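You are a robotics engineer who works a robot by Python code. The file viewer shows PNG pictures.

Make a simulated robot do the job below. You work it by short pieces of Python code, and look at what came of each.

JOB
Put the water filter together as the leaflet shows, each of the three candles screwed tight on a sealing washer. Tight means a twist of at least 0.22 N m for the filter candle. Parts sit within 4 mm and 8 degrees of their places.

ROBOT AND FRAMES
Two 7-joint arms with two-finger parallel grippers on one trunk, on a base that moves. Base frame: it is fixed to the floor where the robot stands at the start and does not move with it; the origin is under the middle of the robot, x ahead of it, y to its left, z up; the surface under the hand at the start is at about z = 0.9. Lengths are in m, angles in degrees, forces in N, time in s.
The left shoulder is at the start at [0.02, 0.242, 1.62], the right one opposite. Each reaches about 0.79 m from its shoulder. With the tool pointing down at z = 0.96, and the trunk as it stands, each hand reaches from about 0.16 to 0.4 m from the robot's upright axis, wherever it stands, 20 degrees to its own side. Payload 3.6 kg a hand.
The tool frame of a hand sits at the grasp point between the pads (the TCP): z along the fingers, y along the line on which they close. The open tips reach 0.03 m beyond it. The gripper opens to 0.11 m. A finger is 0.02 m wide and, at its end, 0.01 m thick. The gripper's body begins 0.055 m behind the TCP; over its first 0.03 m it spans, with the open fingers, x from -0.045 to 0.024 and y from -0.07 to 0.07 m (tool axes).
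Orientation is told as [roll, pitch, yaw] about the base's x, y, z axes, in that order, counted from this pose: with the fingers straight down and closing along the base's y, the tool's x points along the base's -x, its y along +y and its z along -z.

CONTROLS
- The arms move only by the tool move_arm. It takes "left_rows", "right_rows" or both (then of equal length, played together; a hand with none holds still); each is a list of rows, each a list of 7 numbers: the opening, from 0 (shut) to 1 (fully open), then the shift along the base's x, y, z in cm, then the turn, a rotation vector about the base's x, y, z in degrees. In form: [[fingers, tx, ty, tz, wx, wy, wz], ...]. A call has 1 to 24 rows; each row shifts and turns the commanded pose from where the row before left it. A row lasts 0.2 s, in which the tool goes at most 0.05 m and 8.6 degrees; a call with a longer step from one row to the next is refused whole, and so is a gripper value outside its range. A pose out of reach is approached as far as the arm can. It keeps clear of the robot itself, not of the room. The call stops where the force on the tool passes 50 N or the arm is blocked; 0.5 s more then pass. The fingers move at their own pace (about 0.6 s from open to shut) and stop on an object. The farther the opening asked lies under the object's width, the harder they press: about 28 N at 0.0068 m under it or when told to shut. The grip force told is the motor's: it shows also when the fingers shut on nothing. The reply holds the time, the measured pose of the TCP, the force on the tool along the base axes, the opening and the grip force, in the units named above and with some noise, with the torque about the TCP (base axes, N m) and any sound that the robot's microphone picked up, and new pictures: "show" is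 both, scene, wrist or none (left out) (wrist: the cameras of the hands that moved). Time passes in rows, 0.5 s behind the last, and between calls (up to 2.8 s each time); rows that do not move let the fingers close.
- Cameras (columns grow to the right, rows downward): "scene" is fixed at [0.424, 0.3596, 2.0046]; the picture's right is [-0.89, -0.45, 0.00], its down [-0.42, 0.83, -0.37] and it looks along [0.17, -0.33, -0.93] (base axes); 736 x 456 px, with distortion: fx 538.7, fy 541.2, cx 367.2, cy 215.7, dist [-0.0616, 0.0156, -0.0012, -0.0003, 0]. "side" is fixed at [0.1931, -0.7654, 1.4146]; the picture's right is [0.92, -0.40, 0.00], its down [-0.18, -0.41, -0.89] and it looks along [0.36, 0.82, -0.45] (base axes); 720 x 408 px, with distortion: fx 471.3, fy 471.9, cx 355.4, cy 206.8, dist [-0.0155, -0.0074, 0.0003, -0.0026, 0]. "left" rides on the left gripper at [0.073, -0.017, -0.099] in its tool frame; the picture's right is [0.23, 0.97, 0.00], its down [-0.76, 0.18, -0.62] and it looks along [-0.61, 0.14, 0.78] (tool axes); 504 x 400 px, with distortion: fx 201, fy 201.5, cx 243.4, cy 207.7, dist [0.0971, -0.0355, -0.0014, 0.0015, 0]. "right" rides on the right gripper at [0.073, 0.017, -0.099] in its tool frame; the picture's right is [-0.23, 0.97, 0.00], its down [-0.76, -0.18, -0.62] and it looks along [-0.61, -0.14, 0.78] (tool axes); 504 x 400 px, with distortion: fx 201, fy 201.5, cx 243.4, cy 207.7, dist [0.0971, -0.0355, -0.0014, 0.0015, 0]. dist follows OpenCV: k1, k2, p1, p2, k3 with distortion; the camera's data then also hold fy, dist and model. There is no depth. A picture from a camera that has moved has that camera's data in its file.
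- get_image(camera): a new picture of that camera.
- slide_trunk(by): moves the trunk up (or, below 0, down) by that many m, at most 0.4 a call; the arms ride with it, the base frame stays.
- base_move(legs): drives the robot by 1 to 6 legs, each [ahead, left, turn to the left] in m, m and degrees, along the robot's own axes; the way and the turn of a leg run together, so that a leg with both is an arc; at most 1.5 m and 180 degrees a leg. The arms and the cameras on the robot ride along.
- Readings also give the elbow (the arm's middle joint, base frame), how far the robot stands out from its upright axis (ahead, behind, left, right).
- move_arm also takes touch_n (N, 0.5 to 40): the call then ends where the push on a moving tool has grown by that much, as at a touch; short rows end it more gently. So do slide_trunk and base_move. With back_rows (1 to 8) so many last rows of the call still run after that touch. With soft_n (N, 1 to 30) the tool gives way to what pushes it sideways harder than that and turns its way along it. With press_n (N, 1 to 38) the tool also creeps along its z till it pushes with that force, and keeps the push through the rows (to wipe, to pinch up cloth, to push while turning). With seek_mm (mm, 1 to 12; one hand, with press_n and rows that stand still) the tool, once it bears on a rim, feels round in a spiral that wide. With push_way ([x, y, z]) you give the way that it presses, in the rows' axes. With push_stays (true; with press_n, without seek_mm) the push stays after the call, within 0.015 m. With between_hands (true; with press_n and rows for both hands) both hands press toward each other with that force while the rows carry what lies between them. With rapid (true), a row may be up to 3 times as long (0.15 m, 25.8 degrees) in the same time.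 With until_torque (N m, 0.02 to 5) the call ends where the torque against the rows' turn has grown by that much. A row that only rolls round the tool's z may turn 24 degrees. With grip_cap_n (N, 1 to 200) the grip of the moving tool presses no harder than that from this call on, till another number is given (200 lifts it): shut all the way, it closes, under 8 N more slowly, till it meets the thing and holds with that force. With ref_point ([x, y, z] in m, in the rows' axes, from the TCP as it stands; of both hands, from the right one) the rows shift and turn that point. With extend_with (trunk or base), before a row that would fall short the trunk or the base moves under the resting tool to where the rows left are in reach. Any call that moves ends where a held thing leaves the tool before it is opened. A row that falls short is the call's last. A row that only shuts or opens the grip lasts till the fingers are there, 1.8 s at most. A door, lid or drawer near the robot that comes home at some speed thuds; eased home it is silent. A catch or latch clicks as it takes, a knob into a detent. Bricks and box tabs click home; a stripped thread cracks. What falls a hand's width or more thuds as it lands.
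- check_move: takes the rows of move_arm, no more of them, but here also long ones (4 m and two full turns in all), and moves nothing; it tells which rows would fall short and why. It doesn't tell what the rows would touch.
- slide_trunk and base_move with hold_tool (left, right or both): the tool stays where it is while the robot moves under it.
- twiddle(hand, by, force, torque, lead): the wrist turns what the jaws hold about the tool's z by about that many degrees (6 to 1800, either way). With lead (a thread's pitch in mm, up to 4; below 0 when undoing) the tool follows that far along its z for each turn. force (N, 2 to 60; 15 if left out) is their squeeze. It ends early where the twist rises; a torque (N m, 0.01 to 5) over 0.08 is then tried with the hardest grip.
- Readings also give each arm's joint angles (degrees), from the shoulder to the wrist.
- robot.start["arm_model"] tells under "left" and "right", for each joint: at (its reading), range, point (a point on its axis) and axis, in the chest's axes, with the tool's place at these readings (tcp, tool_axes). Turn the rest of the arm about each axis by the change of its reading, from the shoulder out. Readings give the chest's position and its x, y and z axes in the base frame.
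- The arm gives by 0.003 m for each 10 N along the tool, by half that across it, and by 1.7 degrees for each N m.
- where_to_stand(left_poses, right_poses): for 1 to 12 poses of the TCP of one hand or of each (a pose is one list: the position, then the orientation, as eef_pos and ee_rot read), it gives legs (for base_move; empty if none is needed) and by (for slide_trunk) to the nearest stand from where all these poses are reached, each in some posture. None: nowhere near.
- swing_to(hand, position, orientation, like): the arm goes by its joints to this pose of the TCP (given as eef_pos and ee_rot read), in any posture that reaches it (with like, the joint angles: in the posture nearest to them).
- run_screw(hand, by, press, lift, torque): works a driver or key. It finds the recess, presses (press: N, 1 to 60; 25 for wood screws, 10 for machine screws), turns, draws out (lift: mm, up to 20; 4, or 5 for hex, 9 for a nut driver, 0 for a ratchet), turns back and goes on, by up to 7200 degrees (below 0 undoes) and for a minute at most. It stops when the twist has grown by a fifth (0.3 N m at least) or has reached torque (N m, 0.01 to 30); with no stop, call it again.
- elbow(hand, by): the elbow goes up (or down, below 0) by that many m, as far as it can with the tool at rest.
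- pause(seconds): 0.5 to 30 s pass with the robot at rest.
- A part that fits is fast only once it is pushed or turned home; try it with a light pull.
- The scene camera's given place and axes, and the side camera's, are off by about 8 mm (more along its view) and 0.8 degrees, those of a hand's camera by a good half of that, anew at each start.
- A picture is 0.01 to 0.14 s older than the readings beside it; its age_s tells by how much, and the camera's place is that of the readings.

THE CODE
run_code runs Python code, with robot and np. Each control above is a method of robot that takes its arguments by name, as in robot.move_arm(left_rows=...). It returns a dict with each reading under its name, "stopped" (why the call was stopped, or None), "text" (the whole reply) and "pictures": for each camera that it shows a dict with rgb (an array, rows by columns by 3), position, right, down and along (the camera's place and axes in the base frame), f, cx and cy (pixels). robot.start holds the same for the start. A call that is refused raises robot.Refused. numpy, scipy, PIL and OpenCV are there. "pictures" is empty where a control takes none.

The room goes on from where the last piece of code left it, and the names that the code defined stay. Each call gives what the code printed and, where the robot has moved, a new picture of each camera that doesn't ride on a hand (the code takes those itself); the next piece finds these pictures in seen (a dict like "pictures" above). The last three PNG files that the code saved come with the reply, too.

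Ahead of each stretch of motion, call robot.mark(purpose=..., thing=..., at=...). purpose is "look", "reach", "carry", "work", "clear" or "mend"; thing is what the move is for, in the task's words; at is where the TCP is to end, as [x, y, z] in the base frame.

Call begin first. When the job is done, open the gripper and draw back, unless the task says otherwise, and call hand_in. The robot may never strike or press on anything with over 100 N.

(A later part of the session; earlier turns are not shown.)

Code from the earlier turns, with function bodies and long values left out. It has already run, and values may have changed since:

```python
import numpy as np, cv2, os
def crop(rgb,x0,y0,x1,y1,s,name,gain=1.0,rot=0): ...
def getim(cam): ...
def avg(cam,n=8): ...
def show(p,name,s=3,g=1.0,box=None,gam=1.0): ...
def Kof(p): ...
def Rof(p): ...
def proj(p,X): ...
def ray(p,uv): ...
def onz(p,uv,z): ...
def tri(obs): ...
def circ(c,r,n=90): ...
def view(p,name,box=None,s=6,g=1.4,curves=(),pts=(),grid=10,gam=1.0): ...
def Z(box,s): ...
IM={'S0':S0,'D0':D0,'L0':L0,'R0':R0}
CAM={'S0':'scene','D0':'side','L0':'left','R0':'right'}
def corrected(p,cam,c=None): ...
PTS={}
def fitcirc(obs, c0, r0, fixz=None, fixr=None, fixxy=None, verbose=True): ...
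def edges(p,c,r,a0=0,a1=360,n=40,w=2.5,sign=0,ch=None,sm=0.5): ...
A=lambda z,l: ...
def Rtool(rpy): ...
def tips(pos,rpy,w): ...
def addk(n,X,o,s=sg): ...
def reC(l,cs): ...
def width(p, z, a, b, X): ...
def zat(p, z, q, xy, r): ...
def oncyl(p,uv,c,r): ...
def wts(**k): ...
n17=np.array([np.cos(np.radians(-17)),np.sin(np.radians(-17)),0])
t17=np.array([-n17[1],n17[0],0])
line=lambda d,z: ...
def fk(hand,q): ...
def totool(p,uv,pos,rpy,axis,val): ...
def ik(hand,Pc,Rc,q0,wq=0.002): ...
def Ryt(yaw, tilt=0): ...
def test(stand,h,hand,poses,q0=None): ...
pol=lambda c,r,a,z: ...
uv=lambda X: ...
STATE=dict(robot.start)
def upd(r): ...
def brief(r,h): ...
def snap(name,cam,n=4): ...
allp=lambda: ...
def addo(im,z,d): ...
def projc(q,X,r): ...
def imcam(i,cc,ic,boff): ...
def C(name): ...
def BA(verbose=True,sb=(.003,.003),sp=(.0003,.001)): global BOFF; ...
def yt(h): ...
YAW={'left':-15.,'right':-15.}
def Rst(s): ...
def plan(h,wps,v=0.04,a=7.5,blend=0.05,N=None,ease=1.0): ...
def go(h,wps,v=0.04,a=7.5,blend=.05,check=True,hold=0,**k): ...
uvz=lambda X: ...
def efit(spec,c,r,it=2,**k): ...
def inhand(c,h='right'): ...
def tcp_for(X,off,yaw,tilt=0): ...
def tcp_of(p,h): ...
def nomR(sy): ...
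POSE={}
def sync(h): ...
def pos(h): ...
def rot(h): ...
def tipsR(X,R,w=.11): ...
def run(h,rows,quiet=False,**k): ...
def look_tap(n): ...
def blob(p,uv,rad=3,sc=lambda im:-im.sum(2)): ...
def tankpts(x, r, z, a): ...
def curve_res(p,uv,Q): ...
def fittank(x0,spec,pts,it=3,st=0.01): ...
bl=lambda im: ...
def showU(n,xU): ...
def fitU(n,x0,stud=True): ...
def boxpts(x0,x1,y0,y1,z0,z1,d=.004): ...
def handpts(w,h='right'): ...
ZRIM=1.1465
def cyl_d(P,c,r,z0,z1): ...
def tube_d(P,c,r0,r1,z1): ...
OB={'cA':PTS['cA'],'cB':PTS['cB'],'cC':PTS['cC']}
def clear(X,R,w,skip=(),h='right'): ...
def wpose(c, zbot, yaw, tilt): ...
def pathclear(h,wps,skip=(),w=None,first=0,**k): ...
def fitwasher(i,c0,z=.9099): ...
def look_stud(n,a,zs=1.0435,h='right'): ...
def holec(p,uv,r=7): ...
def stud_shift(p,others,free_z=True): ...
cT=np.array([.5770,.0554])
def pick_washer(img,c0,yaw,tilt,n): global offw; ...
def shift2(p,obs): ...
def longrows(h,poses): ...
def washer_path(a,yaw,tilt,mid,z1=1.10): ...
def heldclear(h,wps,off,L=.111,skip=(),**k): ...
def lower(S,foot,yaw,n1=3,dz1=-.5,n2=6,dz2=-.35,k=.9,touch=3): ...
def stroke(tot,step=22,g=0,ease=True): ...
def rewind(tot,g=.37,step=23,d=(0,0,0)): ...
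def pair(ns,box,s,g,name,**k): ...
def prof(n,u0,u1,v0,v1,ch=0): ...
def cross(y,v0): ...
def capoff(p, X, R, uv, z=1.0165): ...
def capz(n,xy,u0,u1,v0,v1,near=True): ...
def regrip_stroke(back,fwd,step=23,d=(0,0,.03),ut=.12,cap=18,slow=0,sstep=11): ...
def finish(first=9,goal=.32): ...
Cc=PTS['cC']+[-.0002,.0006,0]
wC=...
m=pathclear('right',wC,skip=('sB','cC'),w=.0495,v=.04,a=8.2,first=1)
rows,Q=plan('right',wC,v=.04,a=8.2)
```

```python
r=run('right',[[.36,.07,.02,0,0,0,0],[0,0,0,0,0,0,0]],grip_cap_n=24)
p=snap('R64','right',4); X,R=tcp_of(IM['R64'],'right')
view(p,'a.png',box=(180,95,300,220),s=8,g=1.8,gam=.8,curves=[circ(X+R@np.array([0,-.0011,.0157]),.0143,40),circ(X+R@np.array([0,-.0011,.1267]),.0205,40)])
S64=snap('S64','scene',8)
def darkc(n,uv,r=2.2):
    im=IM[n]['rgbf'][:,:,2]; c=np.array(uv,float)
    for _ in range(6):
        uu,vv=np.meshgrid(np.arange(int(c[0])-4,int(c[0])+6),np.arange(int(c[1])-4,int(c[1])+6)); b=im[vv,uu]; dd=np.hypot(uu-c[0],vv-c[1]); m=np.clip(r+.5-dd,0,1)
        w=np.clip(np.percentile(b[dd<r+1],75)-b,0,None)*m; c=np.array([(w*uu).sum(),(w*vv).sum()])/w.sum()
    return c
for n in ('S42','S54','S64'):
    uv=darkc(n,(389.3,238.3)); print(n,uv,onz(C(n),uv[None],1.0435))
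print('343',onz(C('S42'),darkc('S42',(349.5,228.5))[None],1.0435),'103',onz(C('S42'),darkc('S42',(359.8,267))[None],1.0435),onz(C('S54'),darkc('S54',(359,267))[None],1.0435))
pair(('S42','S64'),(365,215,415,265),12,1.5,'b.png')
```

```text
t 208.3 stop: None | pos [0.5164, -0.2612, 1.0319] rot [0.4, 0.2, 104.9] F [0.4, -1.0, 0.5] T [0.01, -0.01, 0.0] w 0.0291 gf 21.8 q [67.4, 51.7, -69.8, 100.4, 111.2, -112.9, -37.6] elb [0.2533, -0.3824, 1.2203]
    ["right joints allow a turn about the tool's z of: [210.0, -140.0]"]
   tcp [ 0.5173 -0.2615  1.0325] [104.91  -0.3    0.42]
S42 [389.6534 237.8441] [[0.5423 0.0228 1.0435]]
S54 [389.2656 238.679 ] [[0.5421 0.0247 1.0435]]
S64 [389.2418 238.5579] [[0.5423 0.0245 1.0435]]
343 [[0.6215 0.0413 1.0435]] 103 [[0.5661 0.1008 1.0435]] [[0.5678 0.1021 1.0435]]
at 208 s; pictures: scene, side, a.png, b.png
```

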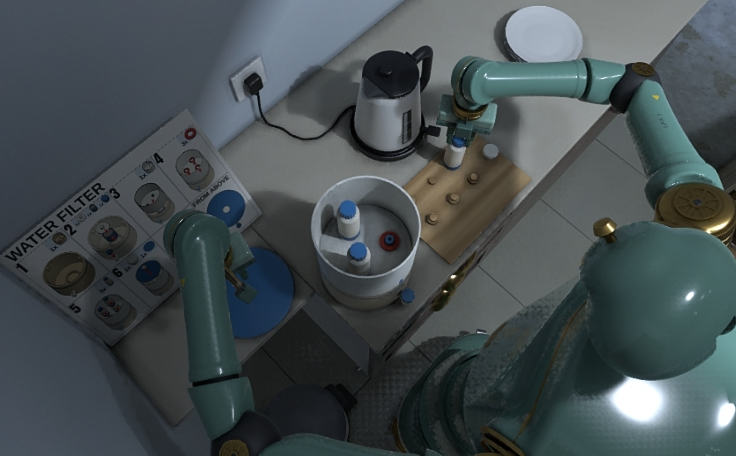

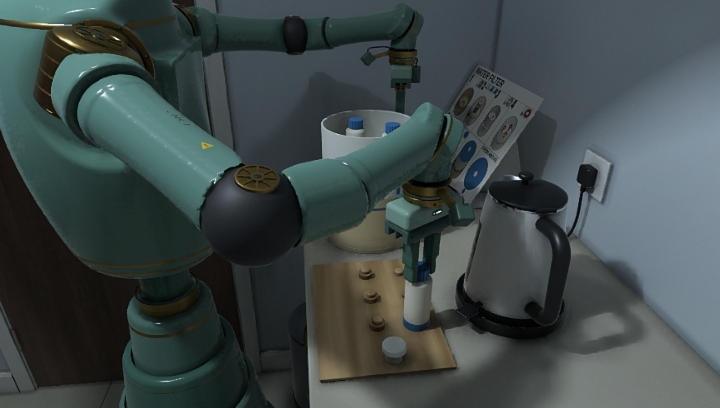

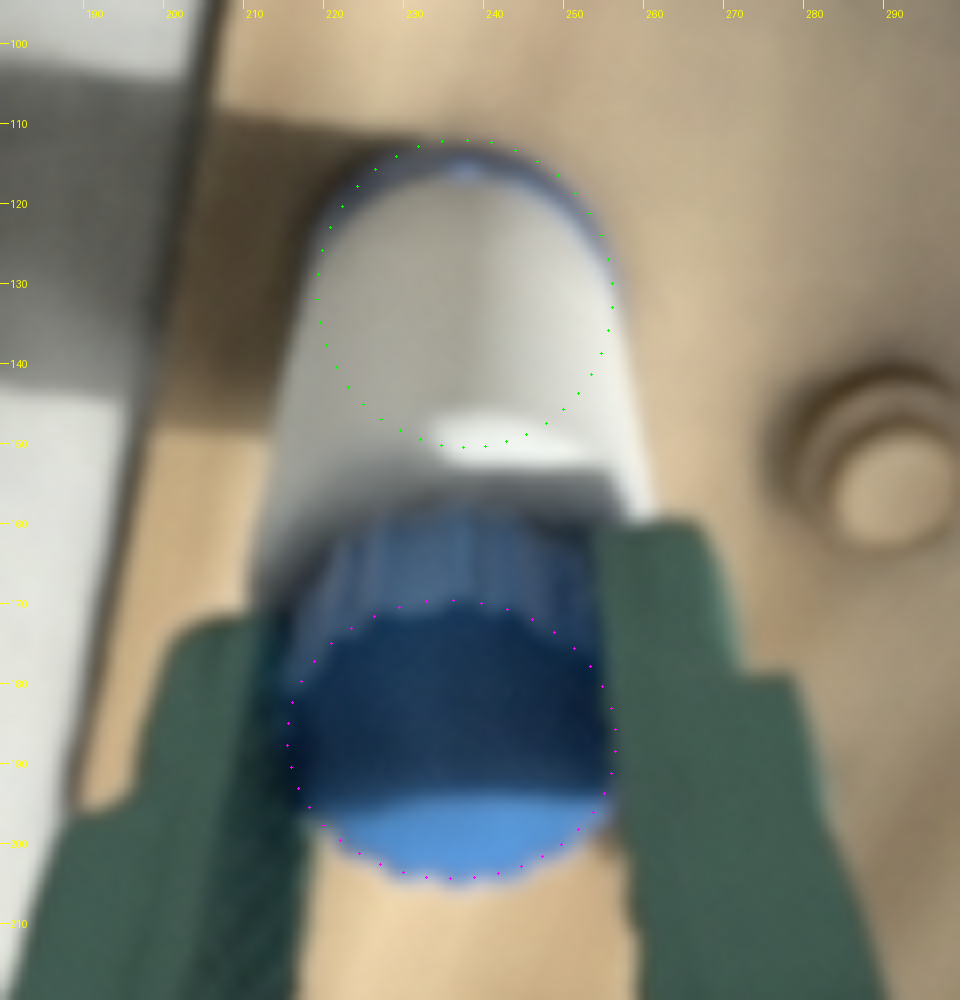

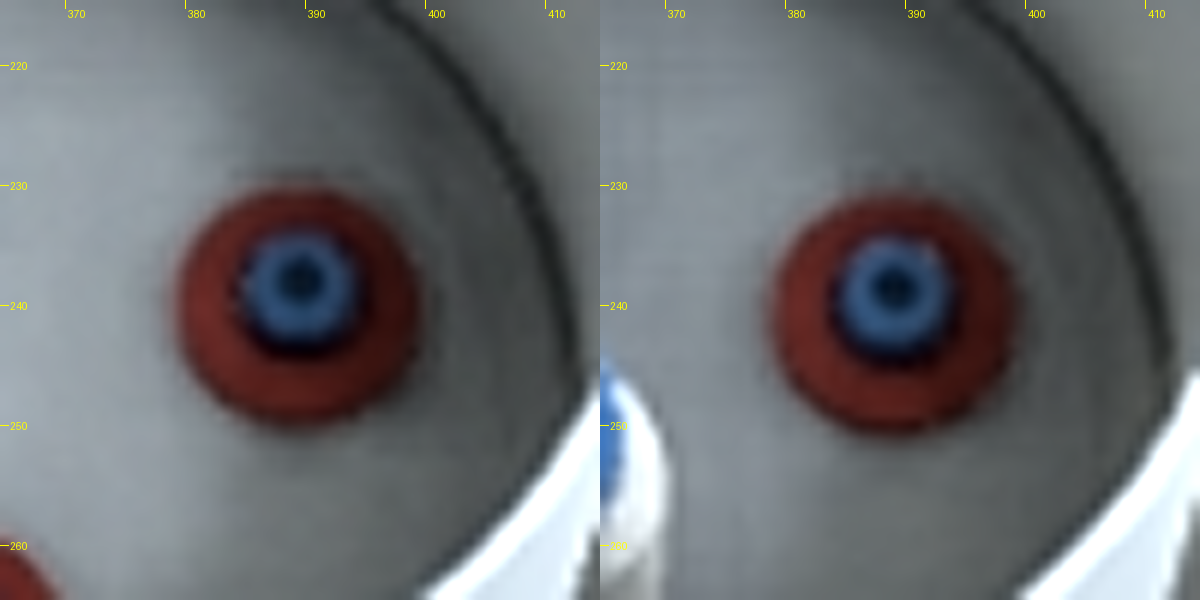

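```python
offC=np.array([-.0003,-.0011,.0157]); footC=np.array([-.0007,-.0011,.1267]); SC=np.array([.5430,.0241,1.0435])
YC=272
X1=SC-Ryt(YC)@footC; print(X1,YAW)
X0=pos('right')
wC=[dict(p=[X0[0],X0[1],1.09],b=.03),dict(p=[.520,-.205,1.315],yaw=180,tilt=0,b=.09),dict(p=[X1[0]-.002,X1[1]-.012,1.315],yaw=YC-16,b=.04),dict(p=[X1[0],X1[1],1.25],yaw=YC,b=.02),dict(p=[X1[0],X1[1],1.193],yaw=YC)]
heldclear('right',wC,offC,skip=('cC',),v=.045,a=8.4); pathclear('right',wC,skip=('cC',),w=.0295,v=.045,a=8.4)
rows,Q=plan('right',wC,v=.045,a=8.4); print(np.round(Q[:,:4],3))
print(robot.check_move(right_rows=rows[:24])['text'])
for ys in ((272,282,290),(180,90,0,-60,-80,-90,-100,-110)):
    lr=longrows('right',[(Q[i,:3],Rst(Q[i])) for i in (4,8,12,16,len(Q)-1)]+[([X1[0],X1[1],1.16],Ryt(y)) for y in ys])
    print(robot.check_move(right_rows=lr)['text'])
```

```text
[0.5441 0.0248 1.1702] {'left': -30, 'right': np.float64(104.90821712879978)}
held clear [(np.float64(22.0), 'tank', 20.2), (np.float64(22.4), 'tank', 20.4), (np.float64(23.4), 'tank', 20.6)]
rows 24 min clear [(29.6, 'fing', 'tank', 22.8), (32.3, 'body', 'kettle', 0.7), (32.4, 'body', 'kettle', 0.0)]
[[  0.517  -0.261   1.05  104.908]
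 [  0.517  -0.26    1.088 106.413]
 [  0.518  -0.254   1.119 114.456]
 [  0.518  -0.248   1.143 122.726]
 [  0.518  -0.242   1.168 130.996]
 [  0.519  -0.236   1.193 139.267]
 [  0.519  -0.229   1.218 147.537]
 [  0.519  -0.223   1.243 155.807]
 [  0.519  -0.217   1.267 164.077]
 [  0.52   -0.208   1.288 172.347]
 [  0.521  -0.195   1.303 180.618]
 [  0.523  -0.178   1.312 188.888]
 [  0.525  -0.156   1.315 197.158]
 [  0.527  -0.132   1.315 205.428]
 [  0.53   -0.108   1.315 213.698]
 [  0.532  -0.085   1.315 221.969]
 [  0.535  -0.061   1.315 230.239]
 [  0.537  -0.037   1.315 238.509]
 [  0.539  -0.014   1.315 246.779]
 [  0.542   0.007   1.309 255.05 ]
 [  0.543   0.018   1.285 263.32 ]
 [  0.544   0.024   1.248 271.111]
 [  0.544   0.025   1.211 272.   ]
 [  0.544   0.025   1.193 272.   ]]
every row is in reach
every row is in reach
every row is in reach
at 208 s; pictures: scene, side
```

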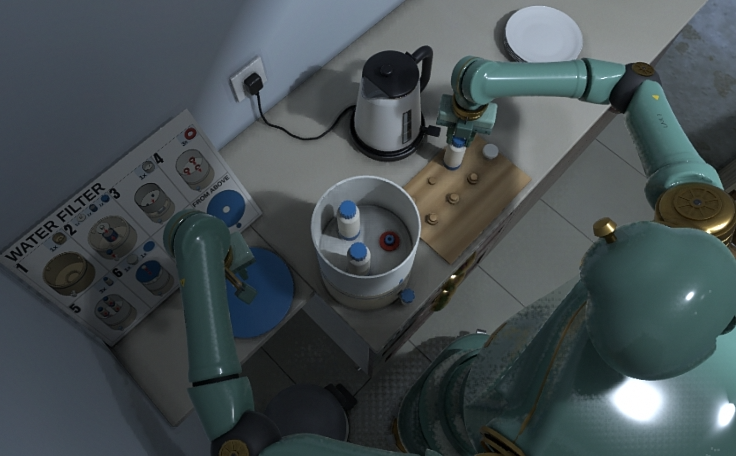

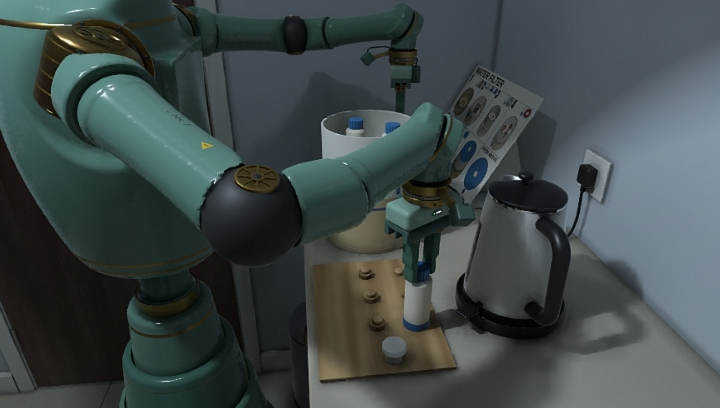

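```python
robot.mark(purpose='carry',thing='third filter candle',at=[float(X1[0]),float(X1[1]),1.163])
r=go('right',wC,v=.045,a=8.4)
OB.pop('cC')
p=snap('R65','right',5); X,R=tcp_of(IM['R65'],'right'); print(X)
cc=X+R@offC; cb=X+R@footC; print(cb,(SC-cb)*1000)
view(p,'a.png',box=(150,20,370,220),s=5,g=1.6,gam=.8,curves=[circ(cc,.0143,40),circ(cb,.0205,40),circ(SC-[0,0,.011],.0195,40),circ(np.array([.5684,.1015,1.1400]),.0143,40),circ(np.array([.6228,.0408,1.1400]),.0143,30)])
q=snap('S65','scene',5)
view(q,'b.png',box=(350,190,430,275),s=10,g=1.4,curves=[circ(cb,.0205,40),circ(SC-[0,0,.011],.0195,40)])
```

```text
t 213.5 stop: None | pos [0.5437, 0.0233, 1.1929] rot [-0.2, -0.3, -88.0] F [-0.1, -0.1, -0.8] T [-0.01, 0.01, 0.01] w 0.0291 gf 22.1 q [90.1, 10.7, -72.0, 95.4, 140.8, -138.1, -150.7] elb [0.4168, -0.2225, 1.2964]
    ["right joints allow a turn about the tool's z of: [360.0, -40.0]"]
   tcp [0.5435 0.025  1.1924] [-88.04   0.25  -0.15]
   err mm [-0.6  0.2 -0.6] rows 24
[0.5435 0.025  1.1924]
[0.5421 0.0237 1.0657] [  0.9215   0.3986 -22.1771]
at 214 s; pictures: scene, side, a.png, b.png
```

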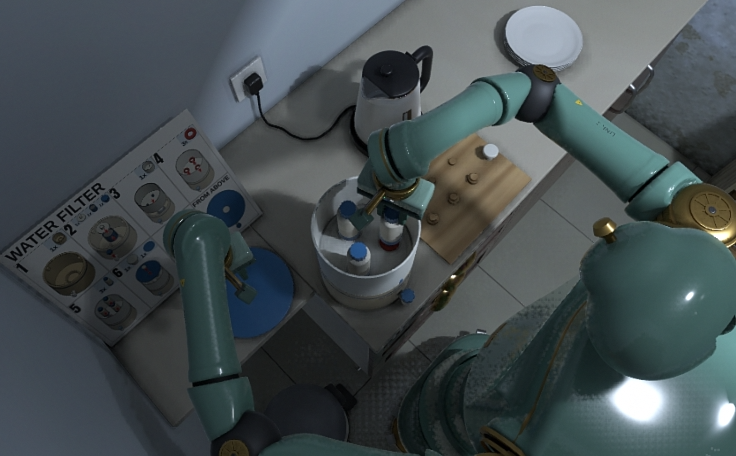

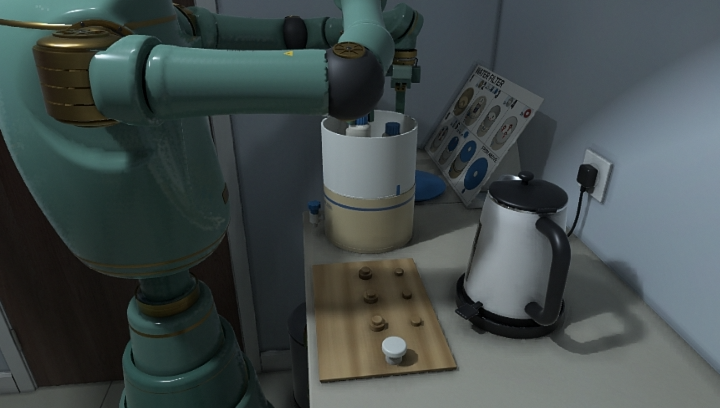

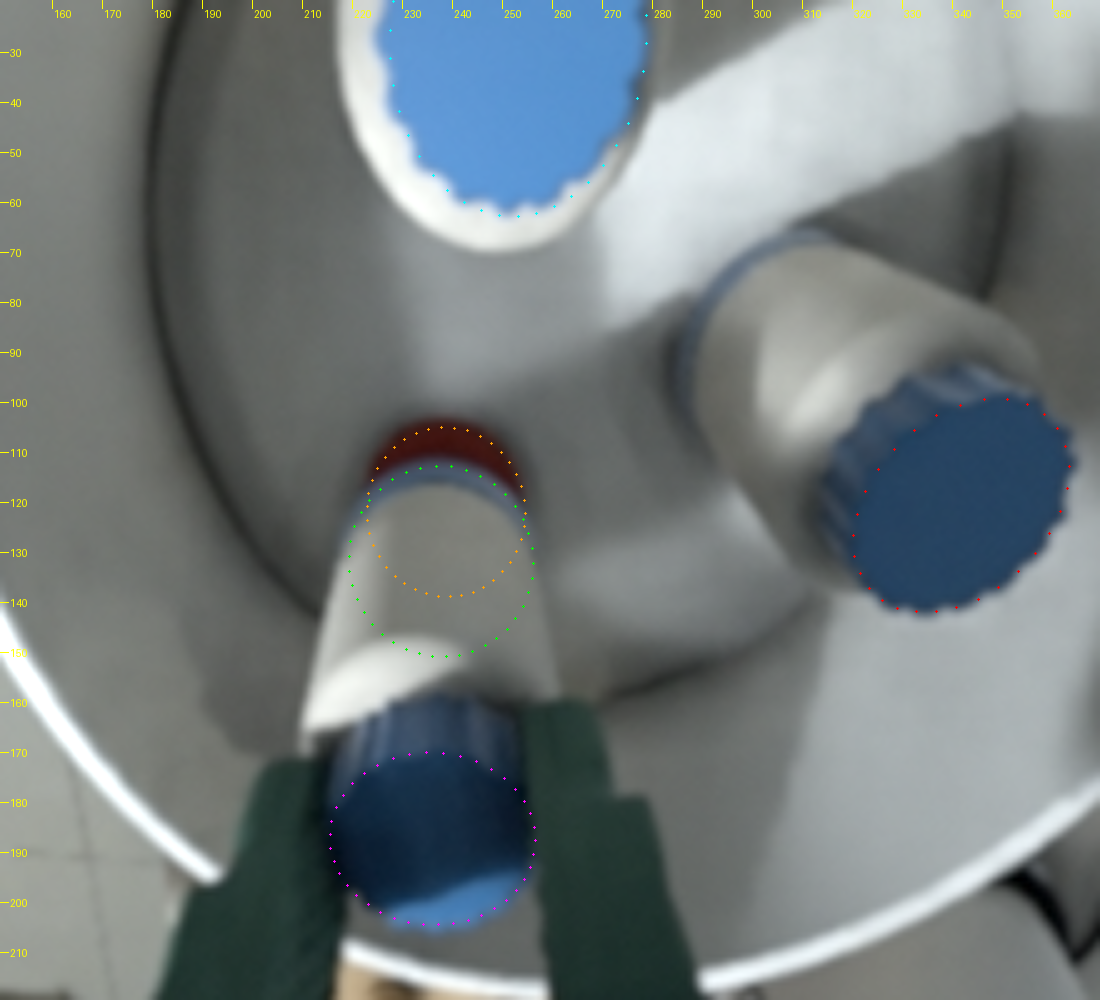

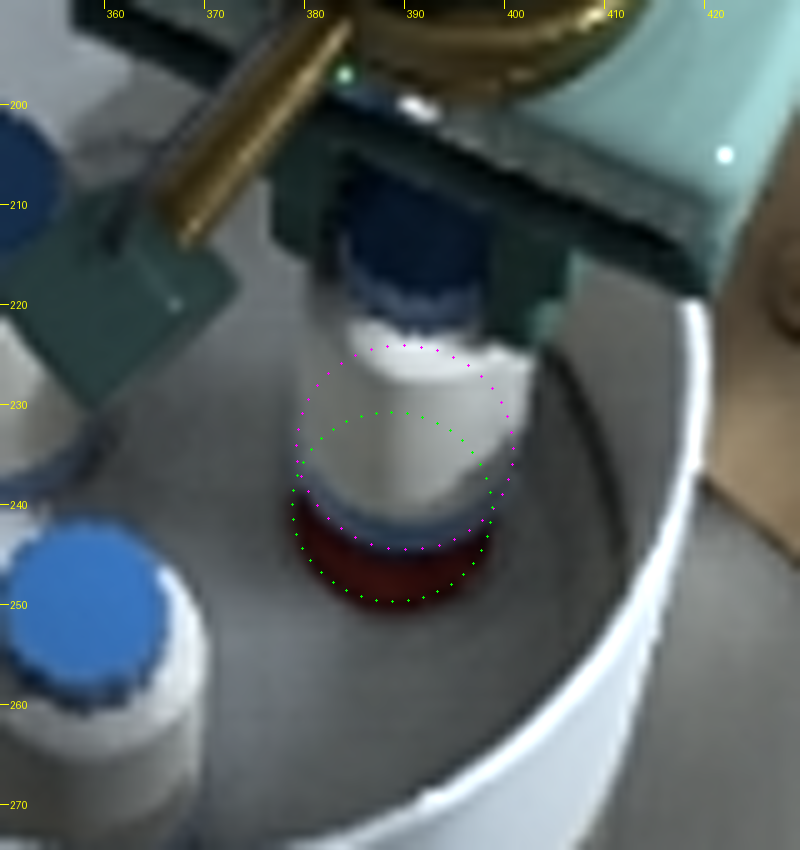

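```python
POSE['right']=(X,R)
r=lower(SC,footC,274,n2=7,touch=3.5)
X,R=POSE['right']; print('foot',X+R@footC)
D66=snap('D66','side',4); p=snap('R66','right',3); X,R=tcp_of(IM['R66'],'right'); print('foot',X+R@footC)
view(p,'a.png',box=(180,80,340,230),s=6,g=1.8,gam=.8,curves=[circ(X+R@footC,.0205,40),circ(X+R@offC,.0143,40),circ(SC-[0,0,.011],.0195,40)])
```

```text
[ 0.    0.02 -0.   -0.5   0.08 -0.04  0.61]
t 215.8 stop: stopped in row 9 (right hand): the force on the tool changed by as much as was asked; the commanded pose now lies on the row's line, as far along as the tool got | pos [0.5444, 0.0246, 1.1629] rot [-0.1, 0.2, -86.4] F [0.9, -1.3, -1.4] T [-0.06, -0.01, 0.0] w 0.0291 gf 22.5 q [85.0, 10.6, -71.3, 96.3, 135.6, -137.7, -153.2] elb [0.4126, -0.2206, 1.2672]
    ["right joints allow a turn about the tool's z of: [360.0, -30.0]", "stopped in row 9 (right hand): the force on the tool changed by as much as was asked; the commanded pose now lies on the row's line, as far along as the tool got"]
   tcp [0.5451 0.0249 1.1627] [-86.42  -0.1   -0.18]
foot [0.5436 0.0243 1.036 ]
foot [0.5436 0.0243 1.036 ]
at 216 s; pictures: scene, side, a.png
```

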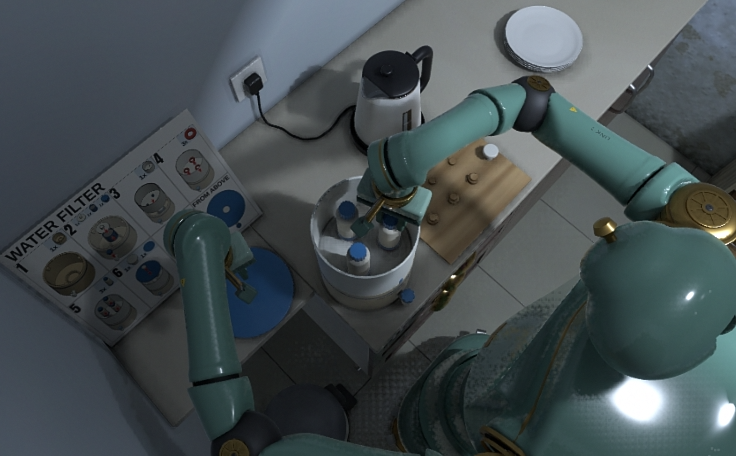

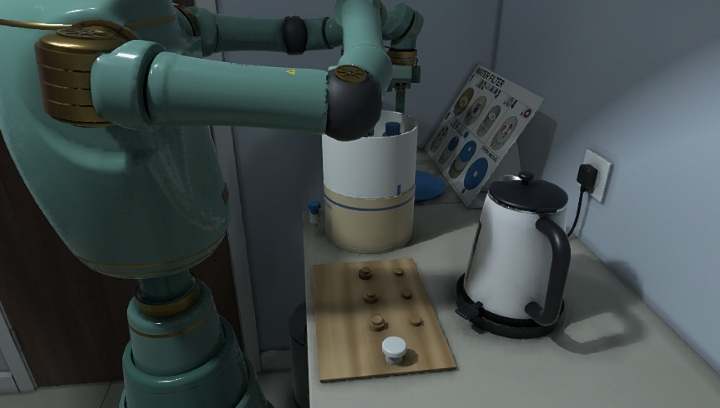

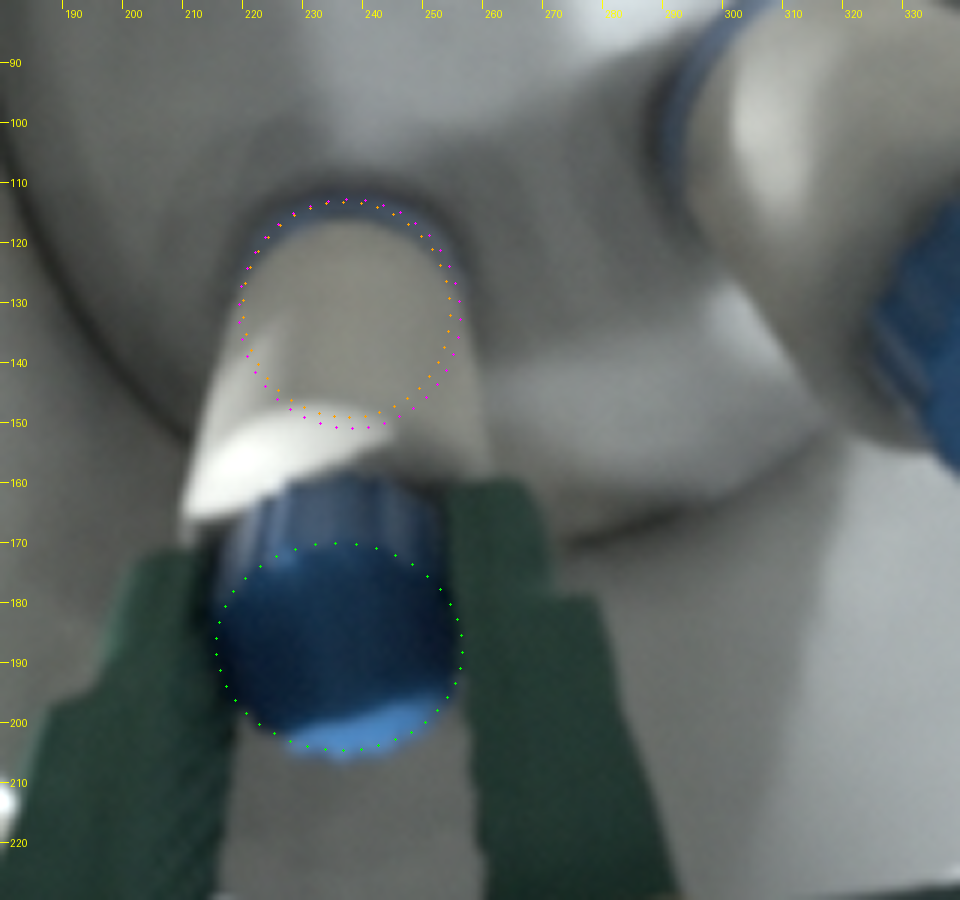

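```python
robot.mark(purpose='work',thing='third filter candle',at=[0.5445,0.0245,1.156])
rows=stroke(369,step=23); print(len(rows), robot.check_move(right_rows=rows)['text'])
r=run('right',rows,press_n=4,until_torque=0.12,grip_cap_n=18)
D67=snap('D67','side',5); view(D67,'b.png',box=(330,100,410,150),s=10,g=1.6)
print('C top',capz('D67',[.5436,.0243],357,361,119,126,near=False))
if not r['stopped'] and abs(r['right_ft_force'][2])<7:
    r=regrip_stroke(370,370,d=(0,0,.07))
    D68=snap('D68','side',5); view(D68,'c.png',box=(330,100,410,150),s=10,g=1.6)
    p=snap('R68','right',3); X,R=tcp_of(IM['R68'],'right')
    view(p,'a.png',box=(180,80,340,230),s=6,g=1.8,gam=.8,curves=[circ(X+R@footC,.0205,40),circ(X+R@offC,.0143,40)])
```

```text
18 every row is in reach
t 219.9 stop: None | pos [0.5446, 0.0251, 1.1604] rot [-0.2, 0.1, -95.6] F [1.0, -2.5, 1.2] T [-0.04, -0.02, -0.02] w 0.0292 gf 17.1 q [140.4, -5.8, -138.8, 96.2, 165.1, -58.9, 152.3] elb [0.3537, -0.1217, 1.5181]
    ["right joints allow a turn about the tool's z of: [20.0, -360.0]"]
   tcp [0.5441 0.0246 1.1613] [-95.55  -0.12  -0.26]
C top (np.float64(120.57), 1.1578)
t 224.4 stop: None | pos [0.5445, 0.0246, 1.1592] rot [-0.1, 0.2, -85.0] F [0.9, -0.9, 0.0] T [-0.01, 0.0, 0.0] w 0.0402 gf 0.1 q [81.5, 9.5, -67.6, 96.5, 137.2, -144.4, -150.1] elb [0.4137, -0.2131, 1.2517]
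    ["right joints allow a turn about the tool's z of: [360.0, -30.0]"]
   tcp [0.5455 0.0256 1.1609] [-84.97  -0.12  -0.18]
19
t 229.2 stop: None | pos [0.545, 0.0251, 1.158] rot [-0.3, -0.1, -95.5] F [-1.3, -1.7, 0.1] T [-0.06, -0.09, 0.02] w 0.0291 gf 15.6 q [132.3, 1.4, -128.9, 96.4, 151.2, -67.1, 166.3] elb [0.3717, -0.1629, 1.487]
    ["right joints allow a turn about the tool's z of: [20.0, -360.0]"]
   tcp [0.5447 0.026  1.1584] [-95.48   0.07  -0.17]
at 229 s; pictures: scene, side, b.png, c.png, a.png
```

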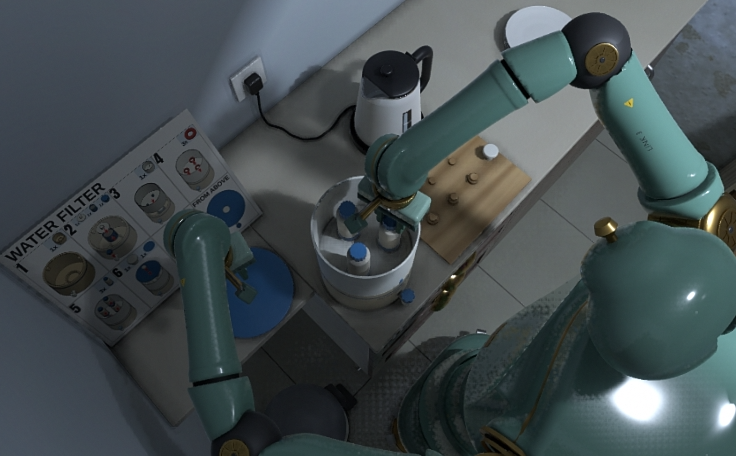

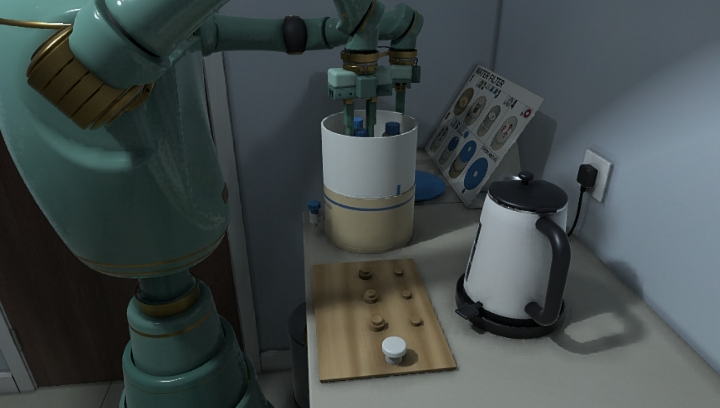

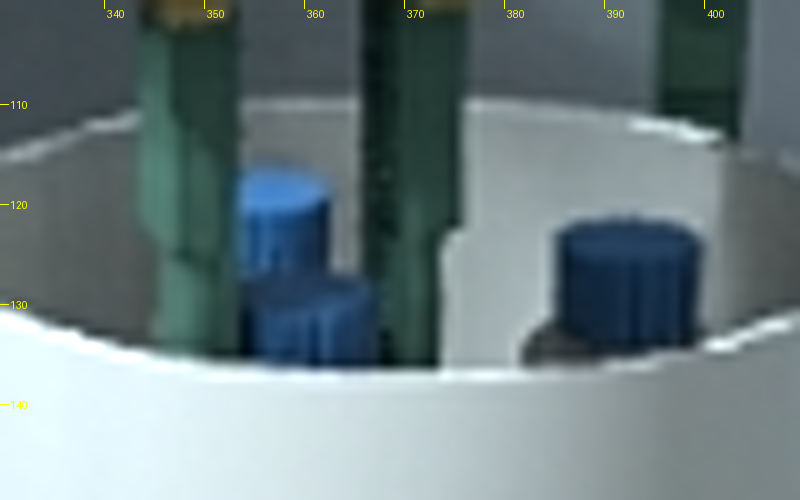

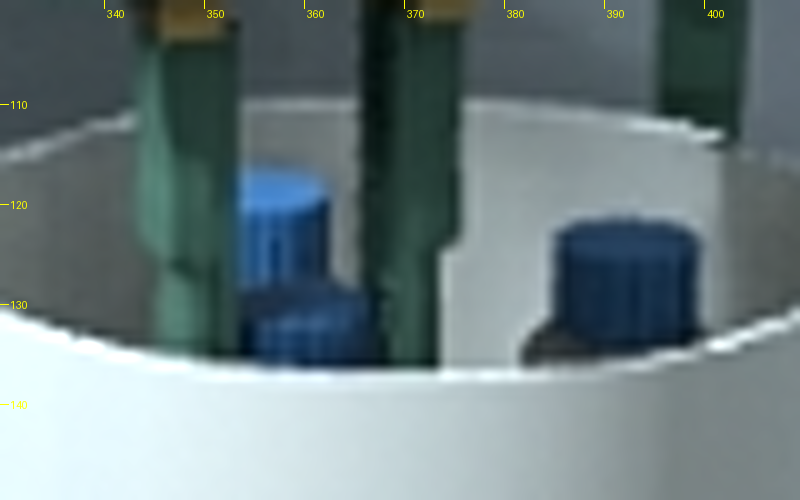

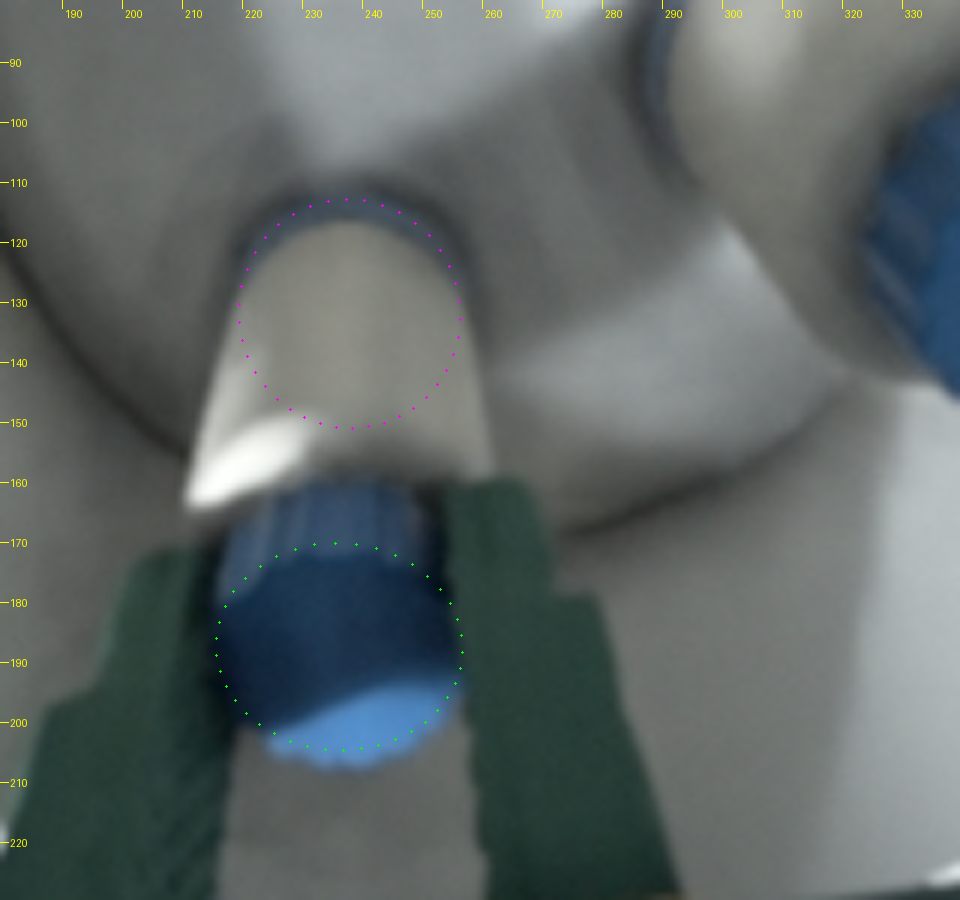

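```python
r=regrip_stroke(365,330,d=(-.03,-.03,0),ut=.24,cap=26,slow=40,sstep=8)
Tz=r['right_wrist_torque'][2]
first=9 if r['stopped'] else float(np.clip((.325-Tz)/.0135,2,16))
print(first)
r=finish(first)
S69=snap('S69','scene',5); D69=snap('D69','side',4)
pair(('D62','D69'),(300,105,425,255),6,1.4,'c.png')
```

```text
t 233.7 stop: None | pos [0.5448, 0.0252, 1.1579] rot [-0.3, 0.0, -90.0] F [0.0, -0.8, 0.1] T [0.01, -0.02, 0.0] w 0.0404 gf 0.1 q [82.4, 9.8, -69.1, 96.4, 136.3, -142.0, -146.6] elb [0.4136, -0.2144, 1.2552]
    ["right joints allow a turn about the tool's z of: [360.0, -40.0]"]
   tcp [0.5445 0.0256 1.1583] [-89.94   0.06  -0.34]
20
t 238.4 stop: None | pos [0.5436, 0.0243, 1.1554] rot [-0.2, 0.1, -59.9] F [-1.3, -0.8, -0.2] T [-0.08, 0.02, 0.21] w 0.0289 gf 28.0 q [126.6, 5.7, -121.6, 96.7, 144.4, -74.3, 138.7] elb [0.3828, -0.1855, 1.4623]
    ["right joints allow a turn about the tool's z of: [50.0, -360.0]"]
   tcp [0.5437 0.0256 1.1572] [-59.91  -0.1   -0.22]
8.51851851851852
-8.2 [0.02, -0.01, 0.31] [-1.4, -1.9, 0.2] 27.9 0.0289 [] None
at 240 s; pictures: scene, side, c.png
```

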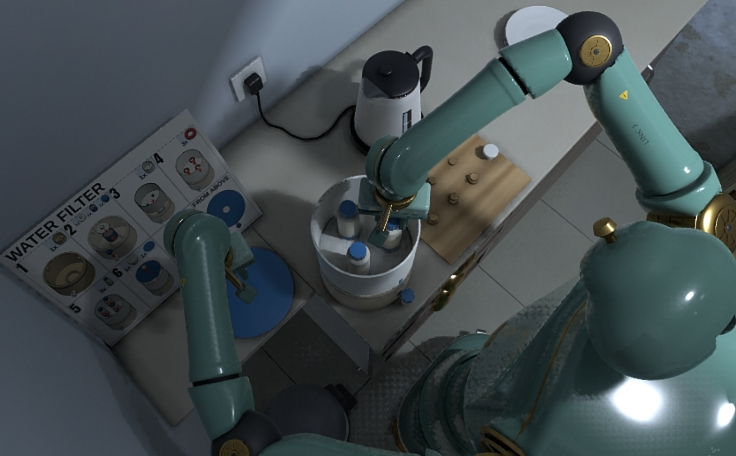

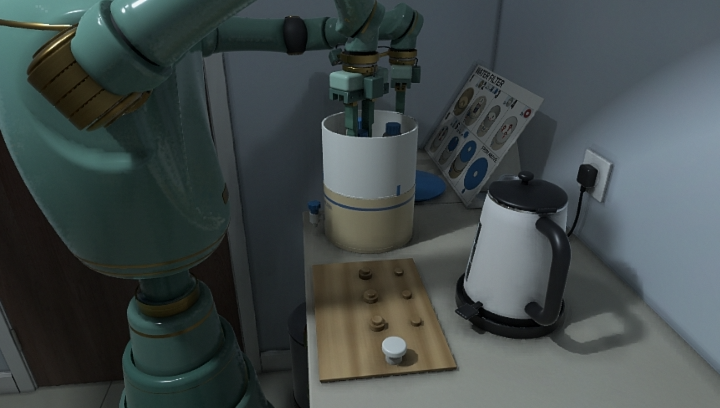

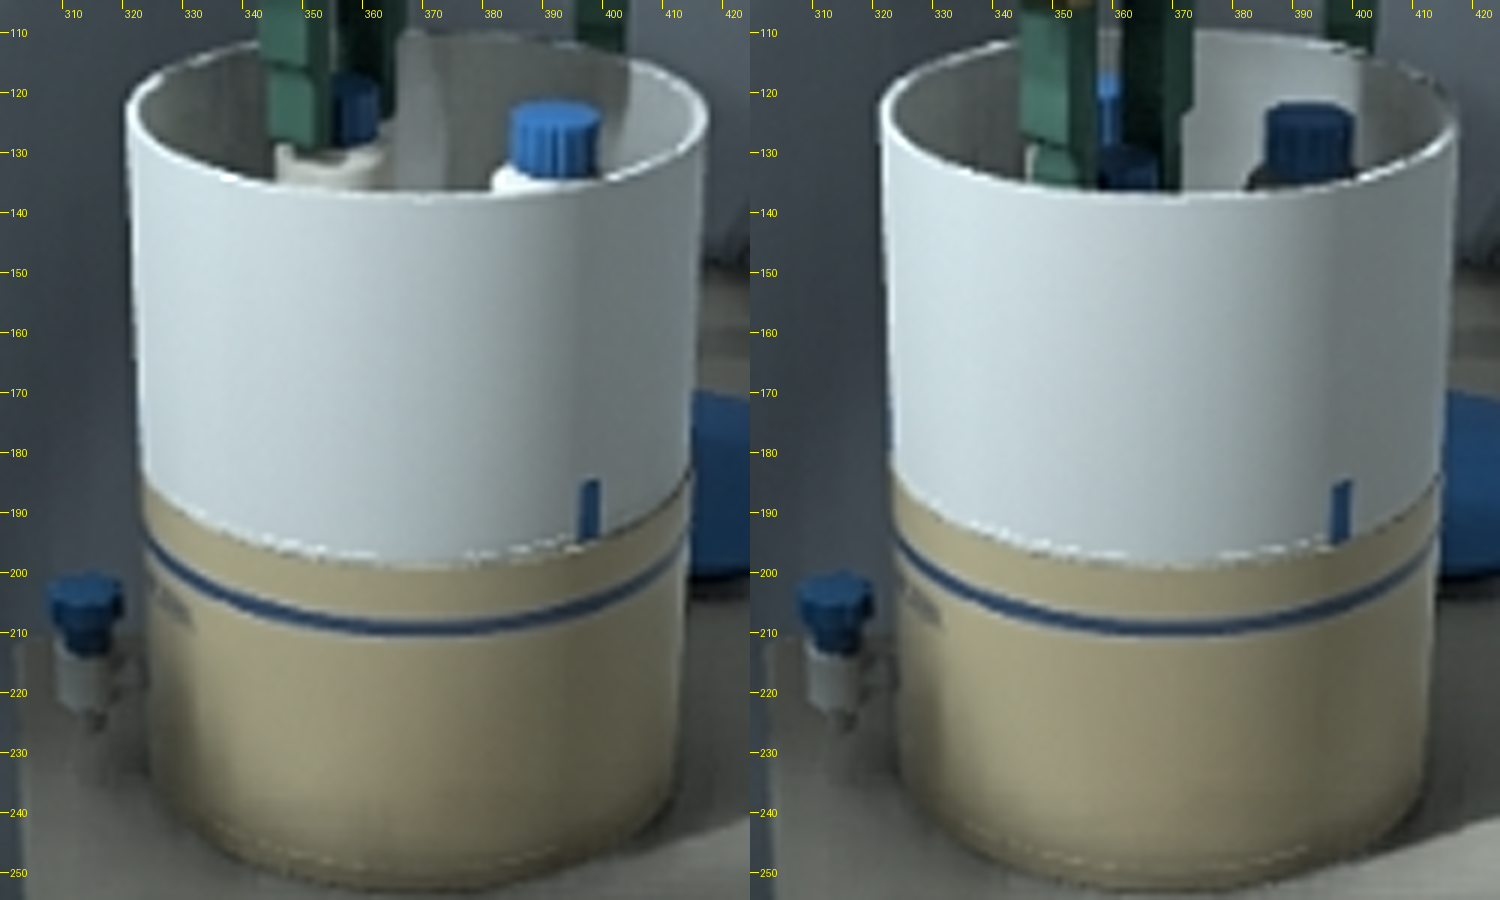

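```python
sync('left'); print(pos('left'),yt('left'),YAW,STATE['left_elbow'],STATE['left_joint angles'])
p=snap('L70','left',6); view(p,'a.png',s=2,g=1.5,grid=50)
view(C('S64'),'b.png',box=(85,235,190,335),s=10,g=2.2)
print([ (k,CAM[k]) for k in IM if CAM[k]=='left']); print(PTS)
```

```text
[0.7502 0.2444 1.118 ] (np.float64(-30.01939904383628), np.float64(-0.19014540894997223), np.float64(0.01771170069593157)) {'left': -30, 'right': np.float64(-68.11318353961514)} [0.5479, 0.4461, 1.2696] [84.1, 36.6, -72.8, 74.4, 122.0, -123.0, 63.6]
[('L0', 'left'), ('L1', 'left'), ('L2', 'left'), ('L3', 'left'), ('L4', 'left'), ('L5', 'left'), ('L15', 'left'), ('L20', 'left'), ('L21', 'left'), ('L22', 'left'), ('L24', 'left'), ('L70', 'left')]
{'cA': array([ 0.5577, -0.1272,  1.0147]), 'cB': array([ 0.5376, -0.1943,  1.0148]), 'cC': array([ 0.5179, -0.261 ,  1.0147]), 'knob': array([ 0.4472, -0.3166,  0.9321]), 'basket': array([ 0.4147, -0.2412,  0.9658]), 'w1': array([ 0.4615, -0.0736,  0.9099]), 'w2': array([ 0.3957, -0.305 ,  0.9099]), 'w3': array([ 0.5075, -0.3143,  0.9096]), 'tapknob': array([ 0.5209, -0.0946,  0.9279]), 'caph': array([ 0.4402, -0.144 ,  0.9258]), 'capd': array([ 0.4404, -0.1439,  0.9149]), 'peg1': array([ 0.4949, -0.1085,  0.9209]), 'bFR': array([ 0.5246, -0.3681,  0.9035]), 'bNR': array([ 0.3342, -0.3105,  0.9037]), 'bNL': array([ 0.4168, -0.0323,  0.9035]), 'stem': array([0.4652, 0.0895, 0.9631]), 'lidpin': array([0.7744, 0.2224, 0.9288]), 'ring': array([0.5776, 0.0554, 0.9268]), 'lug0': array([0.4989, 0.0793, 1.0219]), 'ccorner': array([0.47  , 0.203 , 0.8979]), 'lt0': array([0.3967, 0.0877, 1.2412]), 'lt1': array([0.3775, 0.088 , 1.2426]), 'lt4': array([0.397 , 0.1984, 1.2418]), 'lt5': array([0.3771, 0.1983, 1.2421]), 'rt0': array([ 0.377 , -0.2418,  1.148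 ]), 'rt1': array([ 0.3578, -0.2414,  1.149 ]), 'rt4': array([ 0.3772, -0.1308,  1.1469]), 'rt5': array([ 0.358 , -0.1311,  1.1478]), 'rt23': array([ 0.3679, -0.2508,  1.1471]), 'rt67': array([ 0.3674, -0.1215,  1.1468]), 'bFL': array([ 0.6105, -0.0887,  0.9035]), 'lug1': array([0.6393, 0.1127, 1.0217]), 'lug2': array([ 0.5973, -0.0259,  1.0217])}
at 240 s; pictures: a.png, b.png
```

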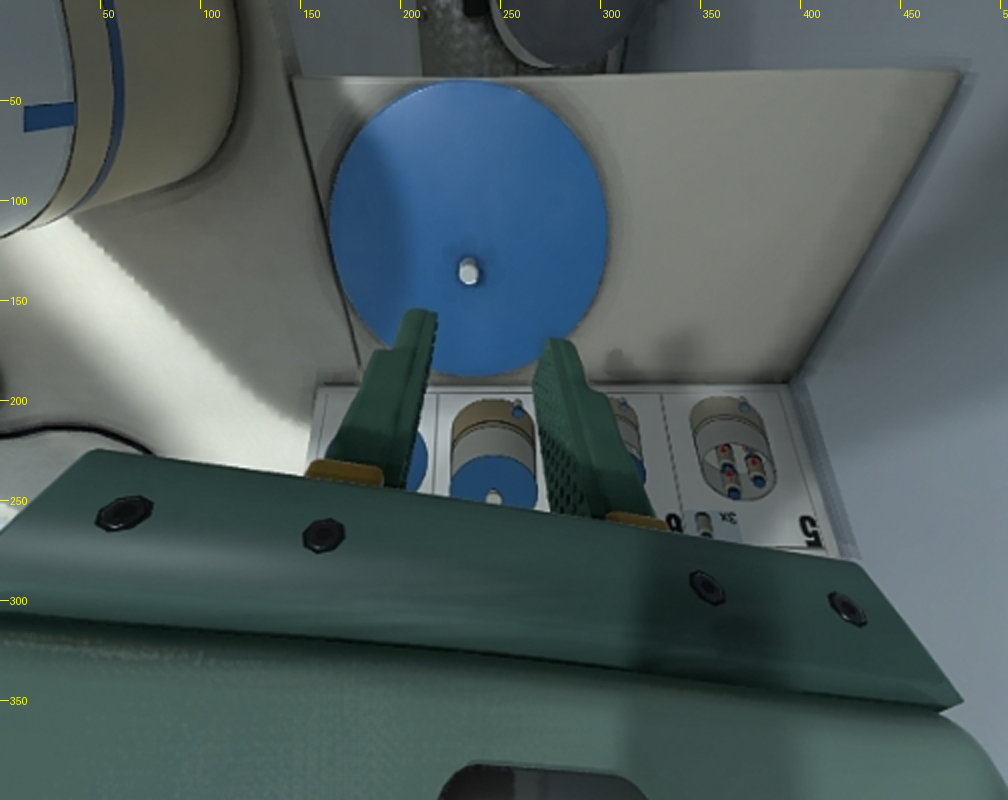

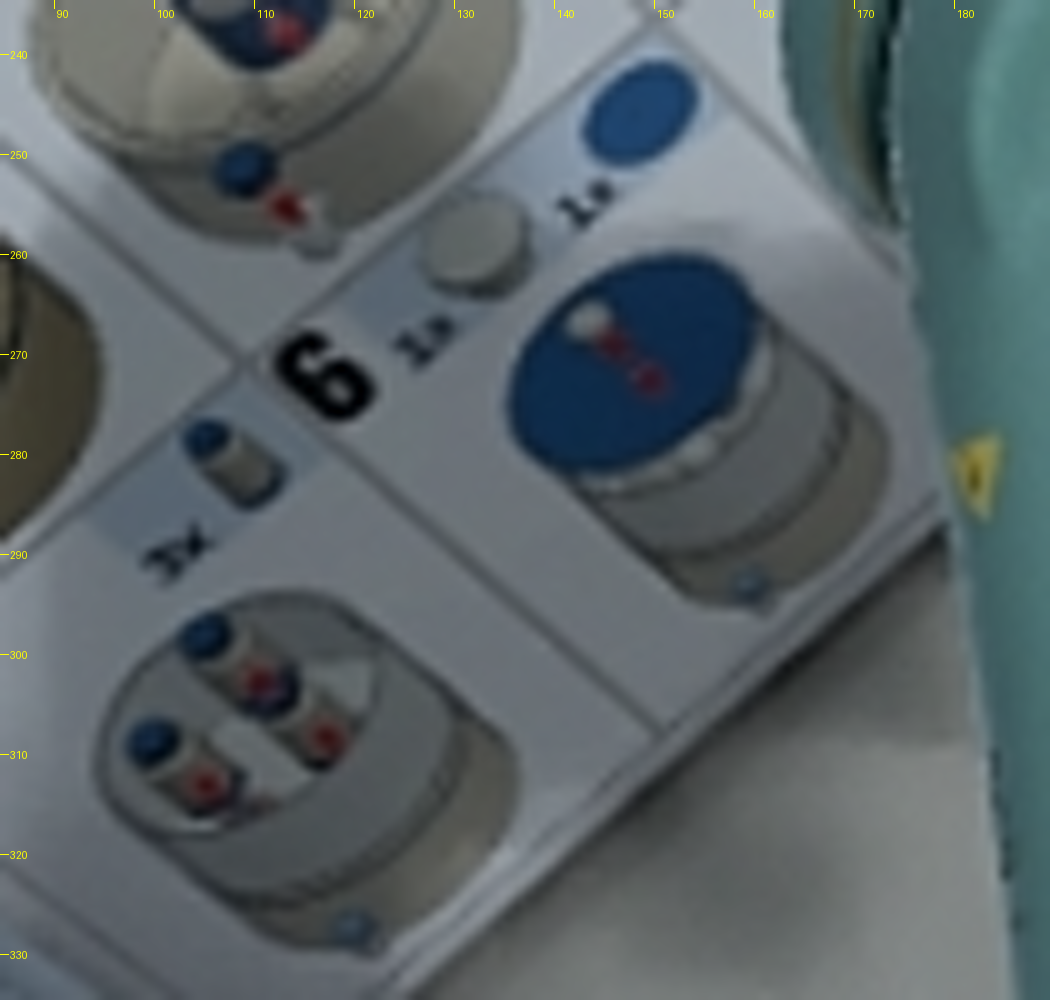

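```python
print(n17,t17,cT,ZRIM)
c0=np.array([.7744,.222,.912])
p=C('L70')
view(p,'a.png',box=(155,30,315,195),s=6,g=1.8,curves=[circ(c0,.097,90),circ(np.array([.7744,.222,.93]),.006,16)])
view(p,'b.png',box=(220,120,250,150),s=24,g=1.8,curves=[circ(np.array([.7744,.222,.913]),.006,16),circ(np.array([.7744,.222,.93]),.006,16)])
view(C('D69'),'c.png',box=(405,160,455,210),s=16,g=2.2,curves=[circ(c0,.097,200),circ(c0-[0,0,.011],.09,200)])
```

```text
[ 0.9563 -0.2924  0.    ] [0.2924 0.9563 0.    ] [0.577  0.0554] 1.1465
at 240 s; pictures: a.png, b.png, c.png
```

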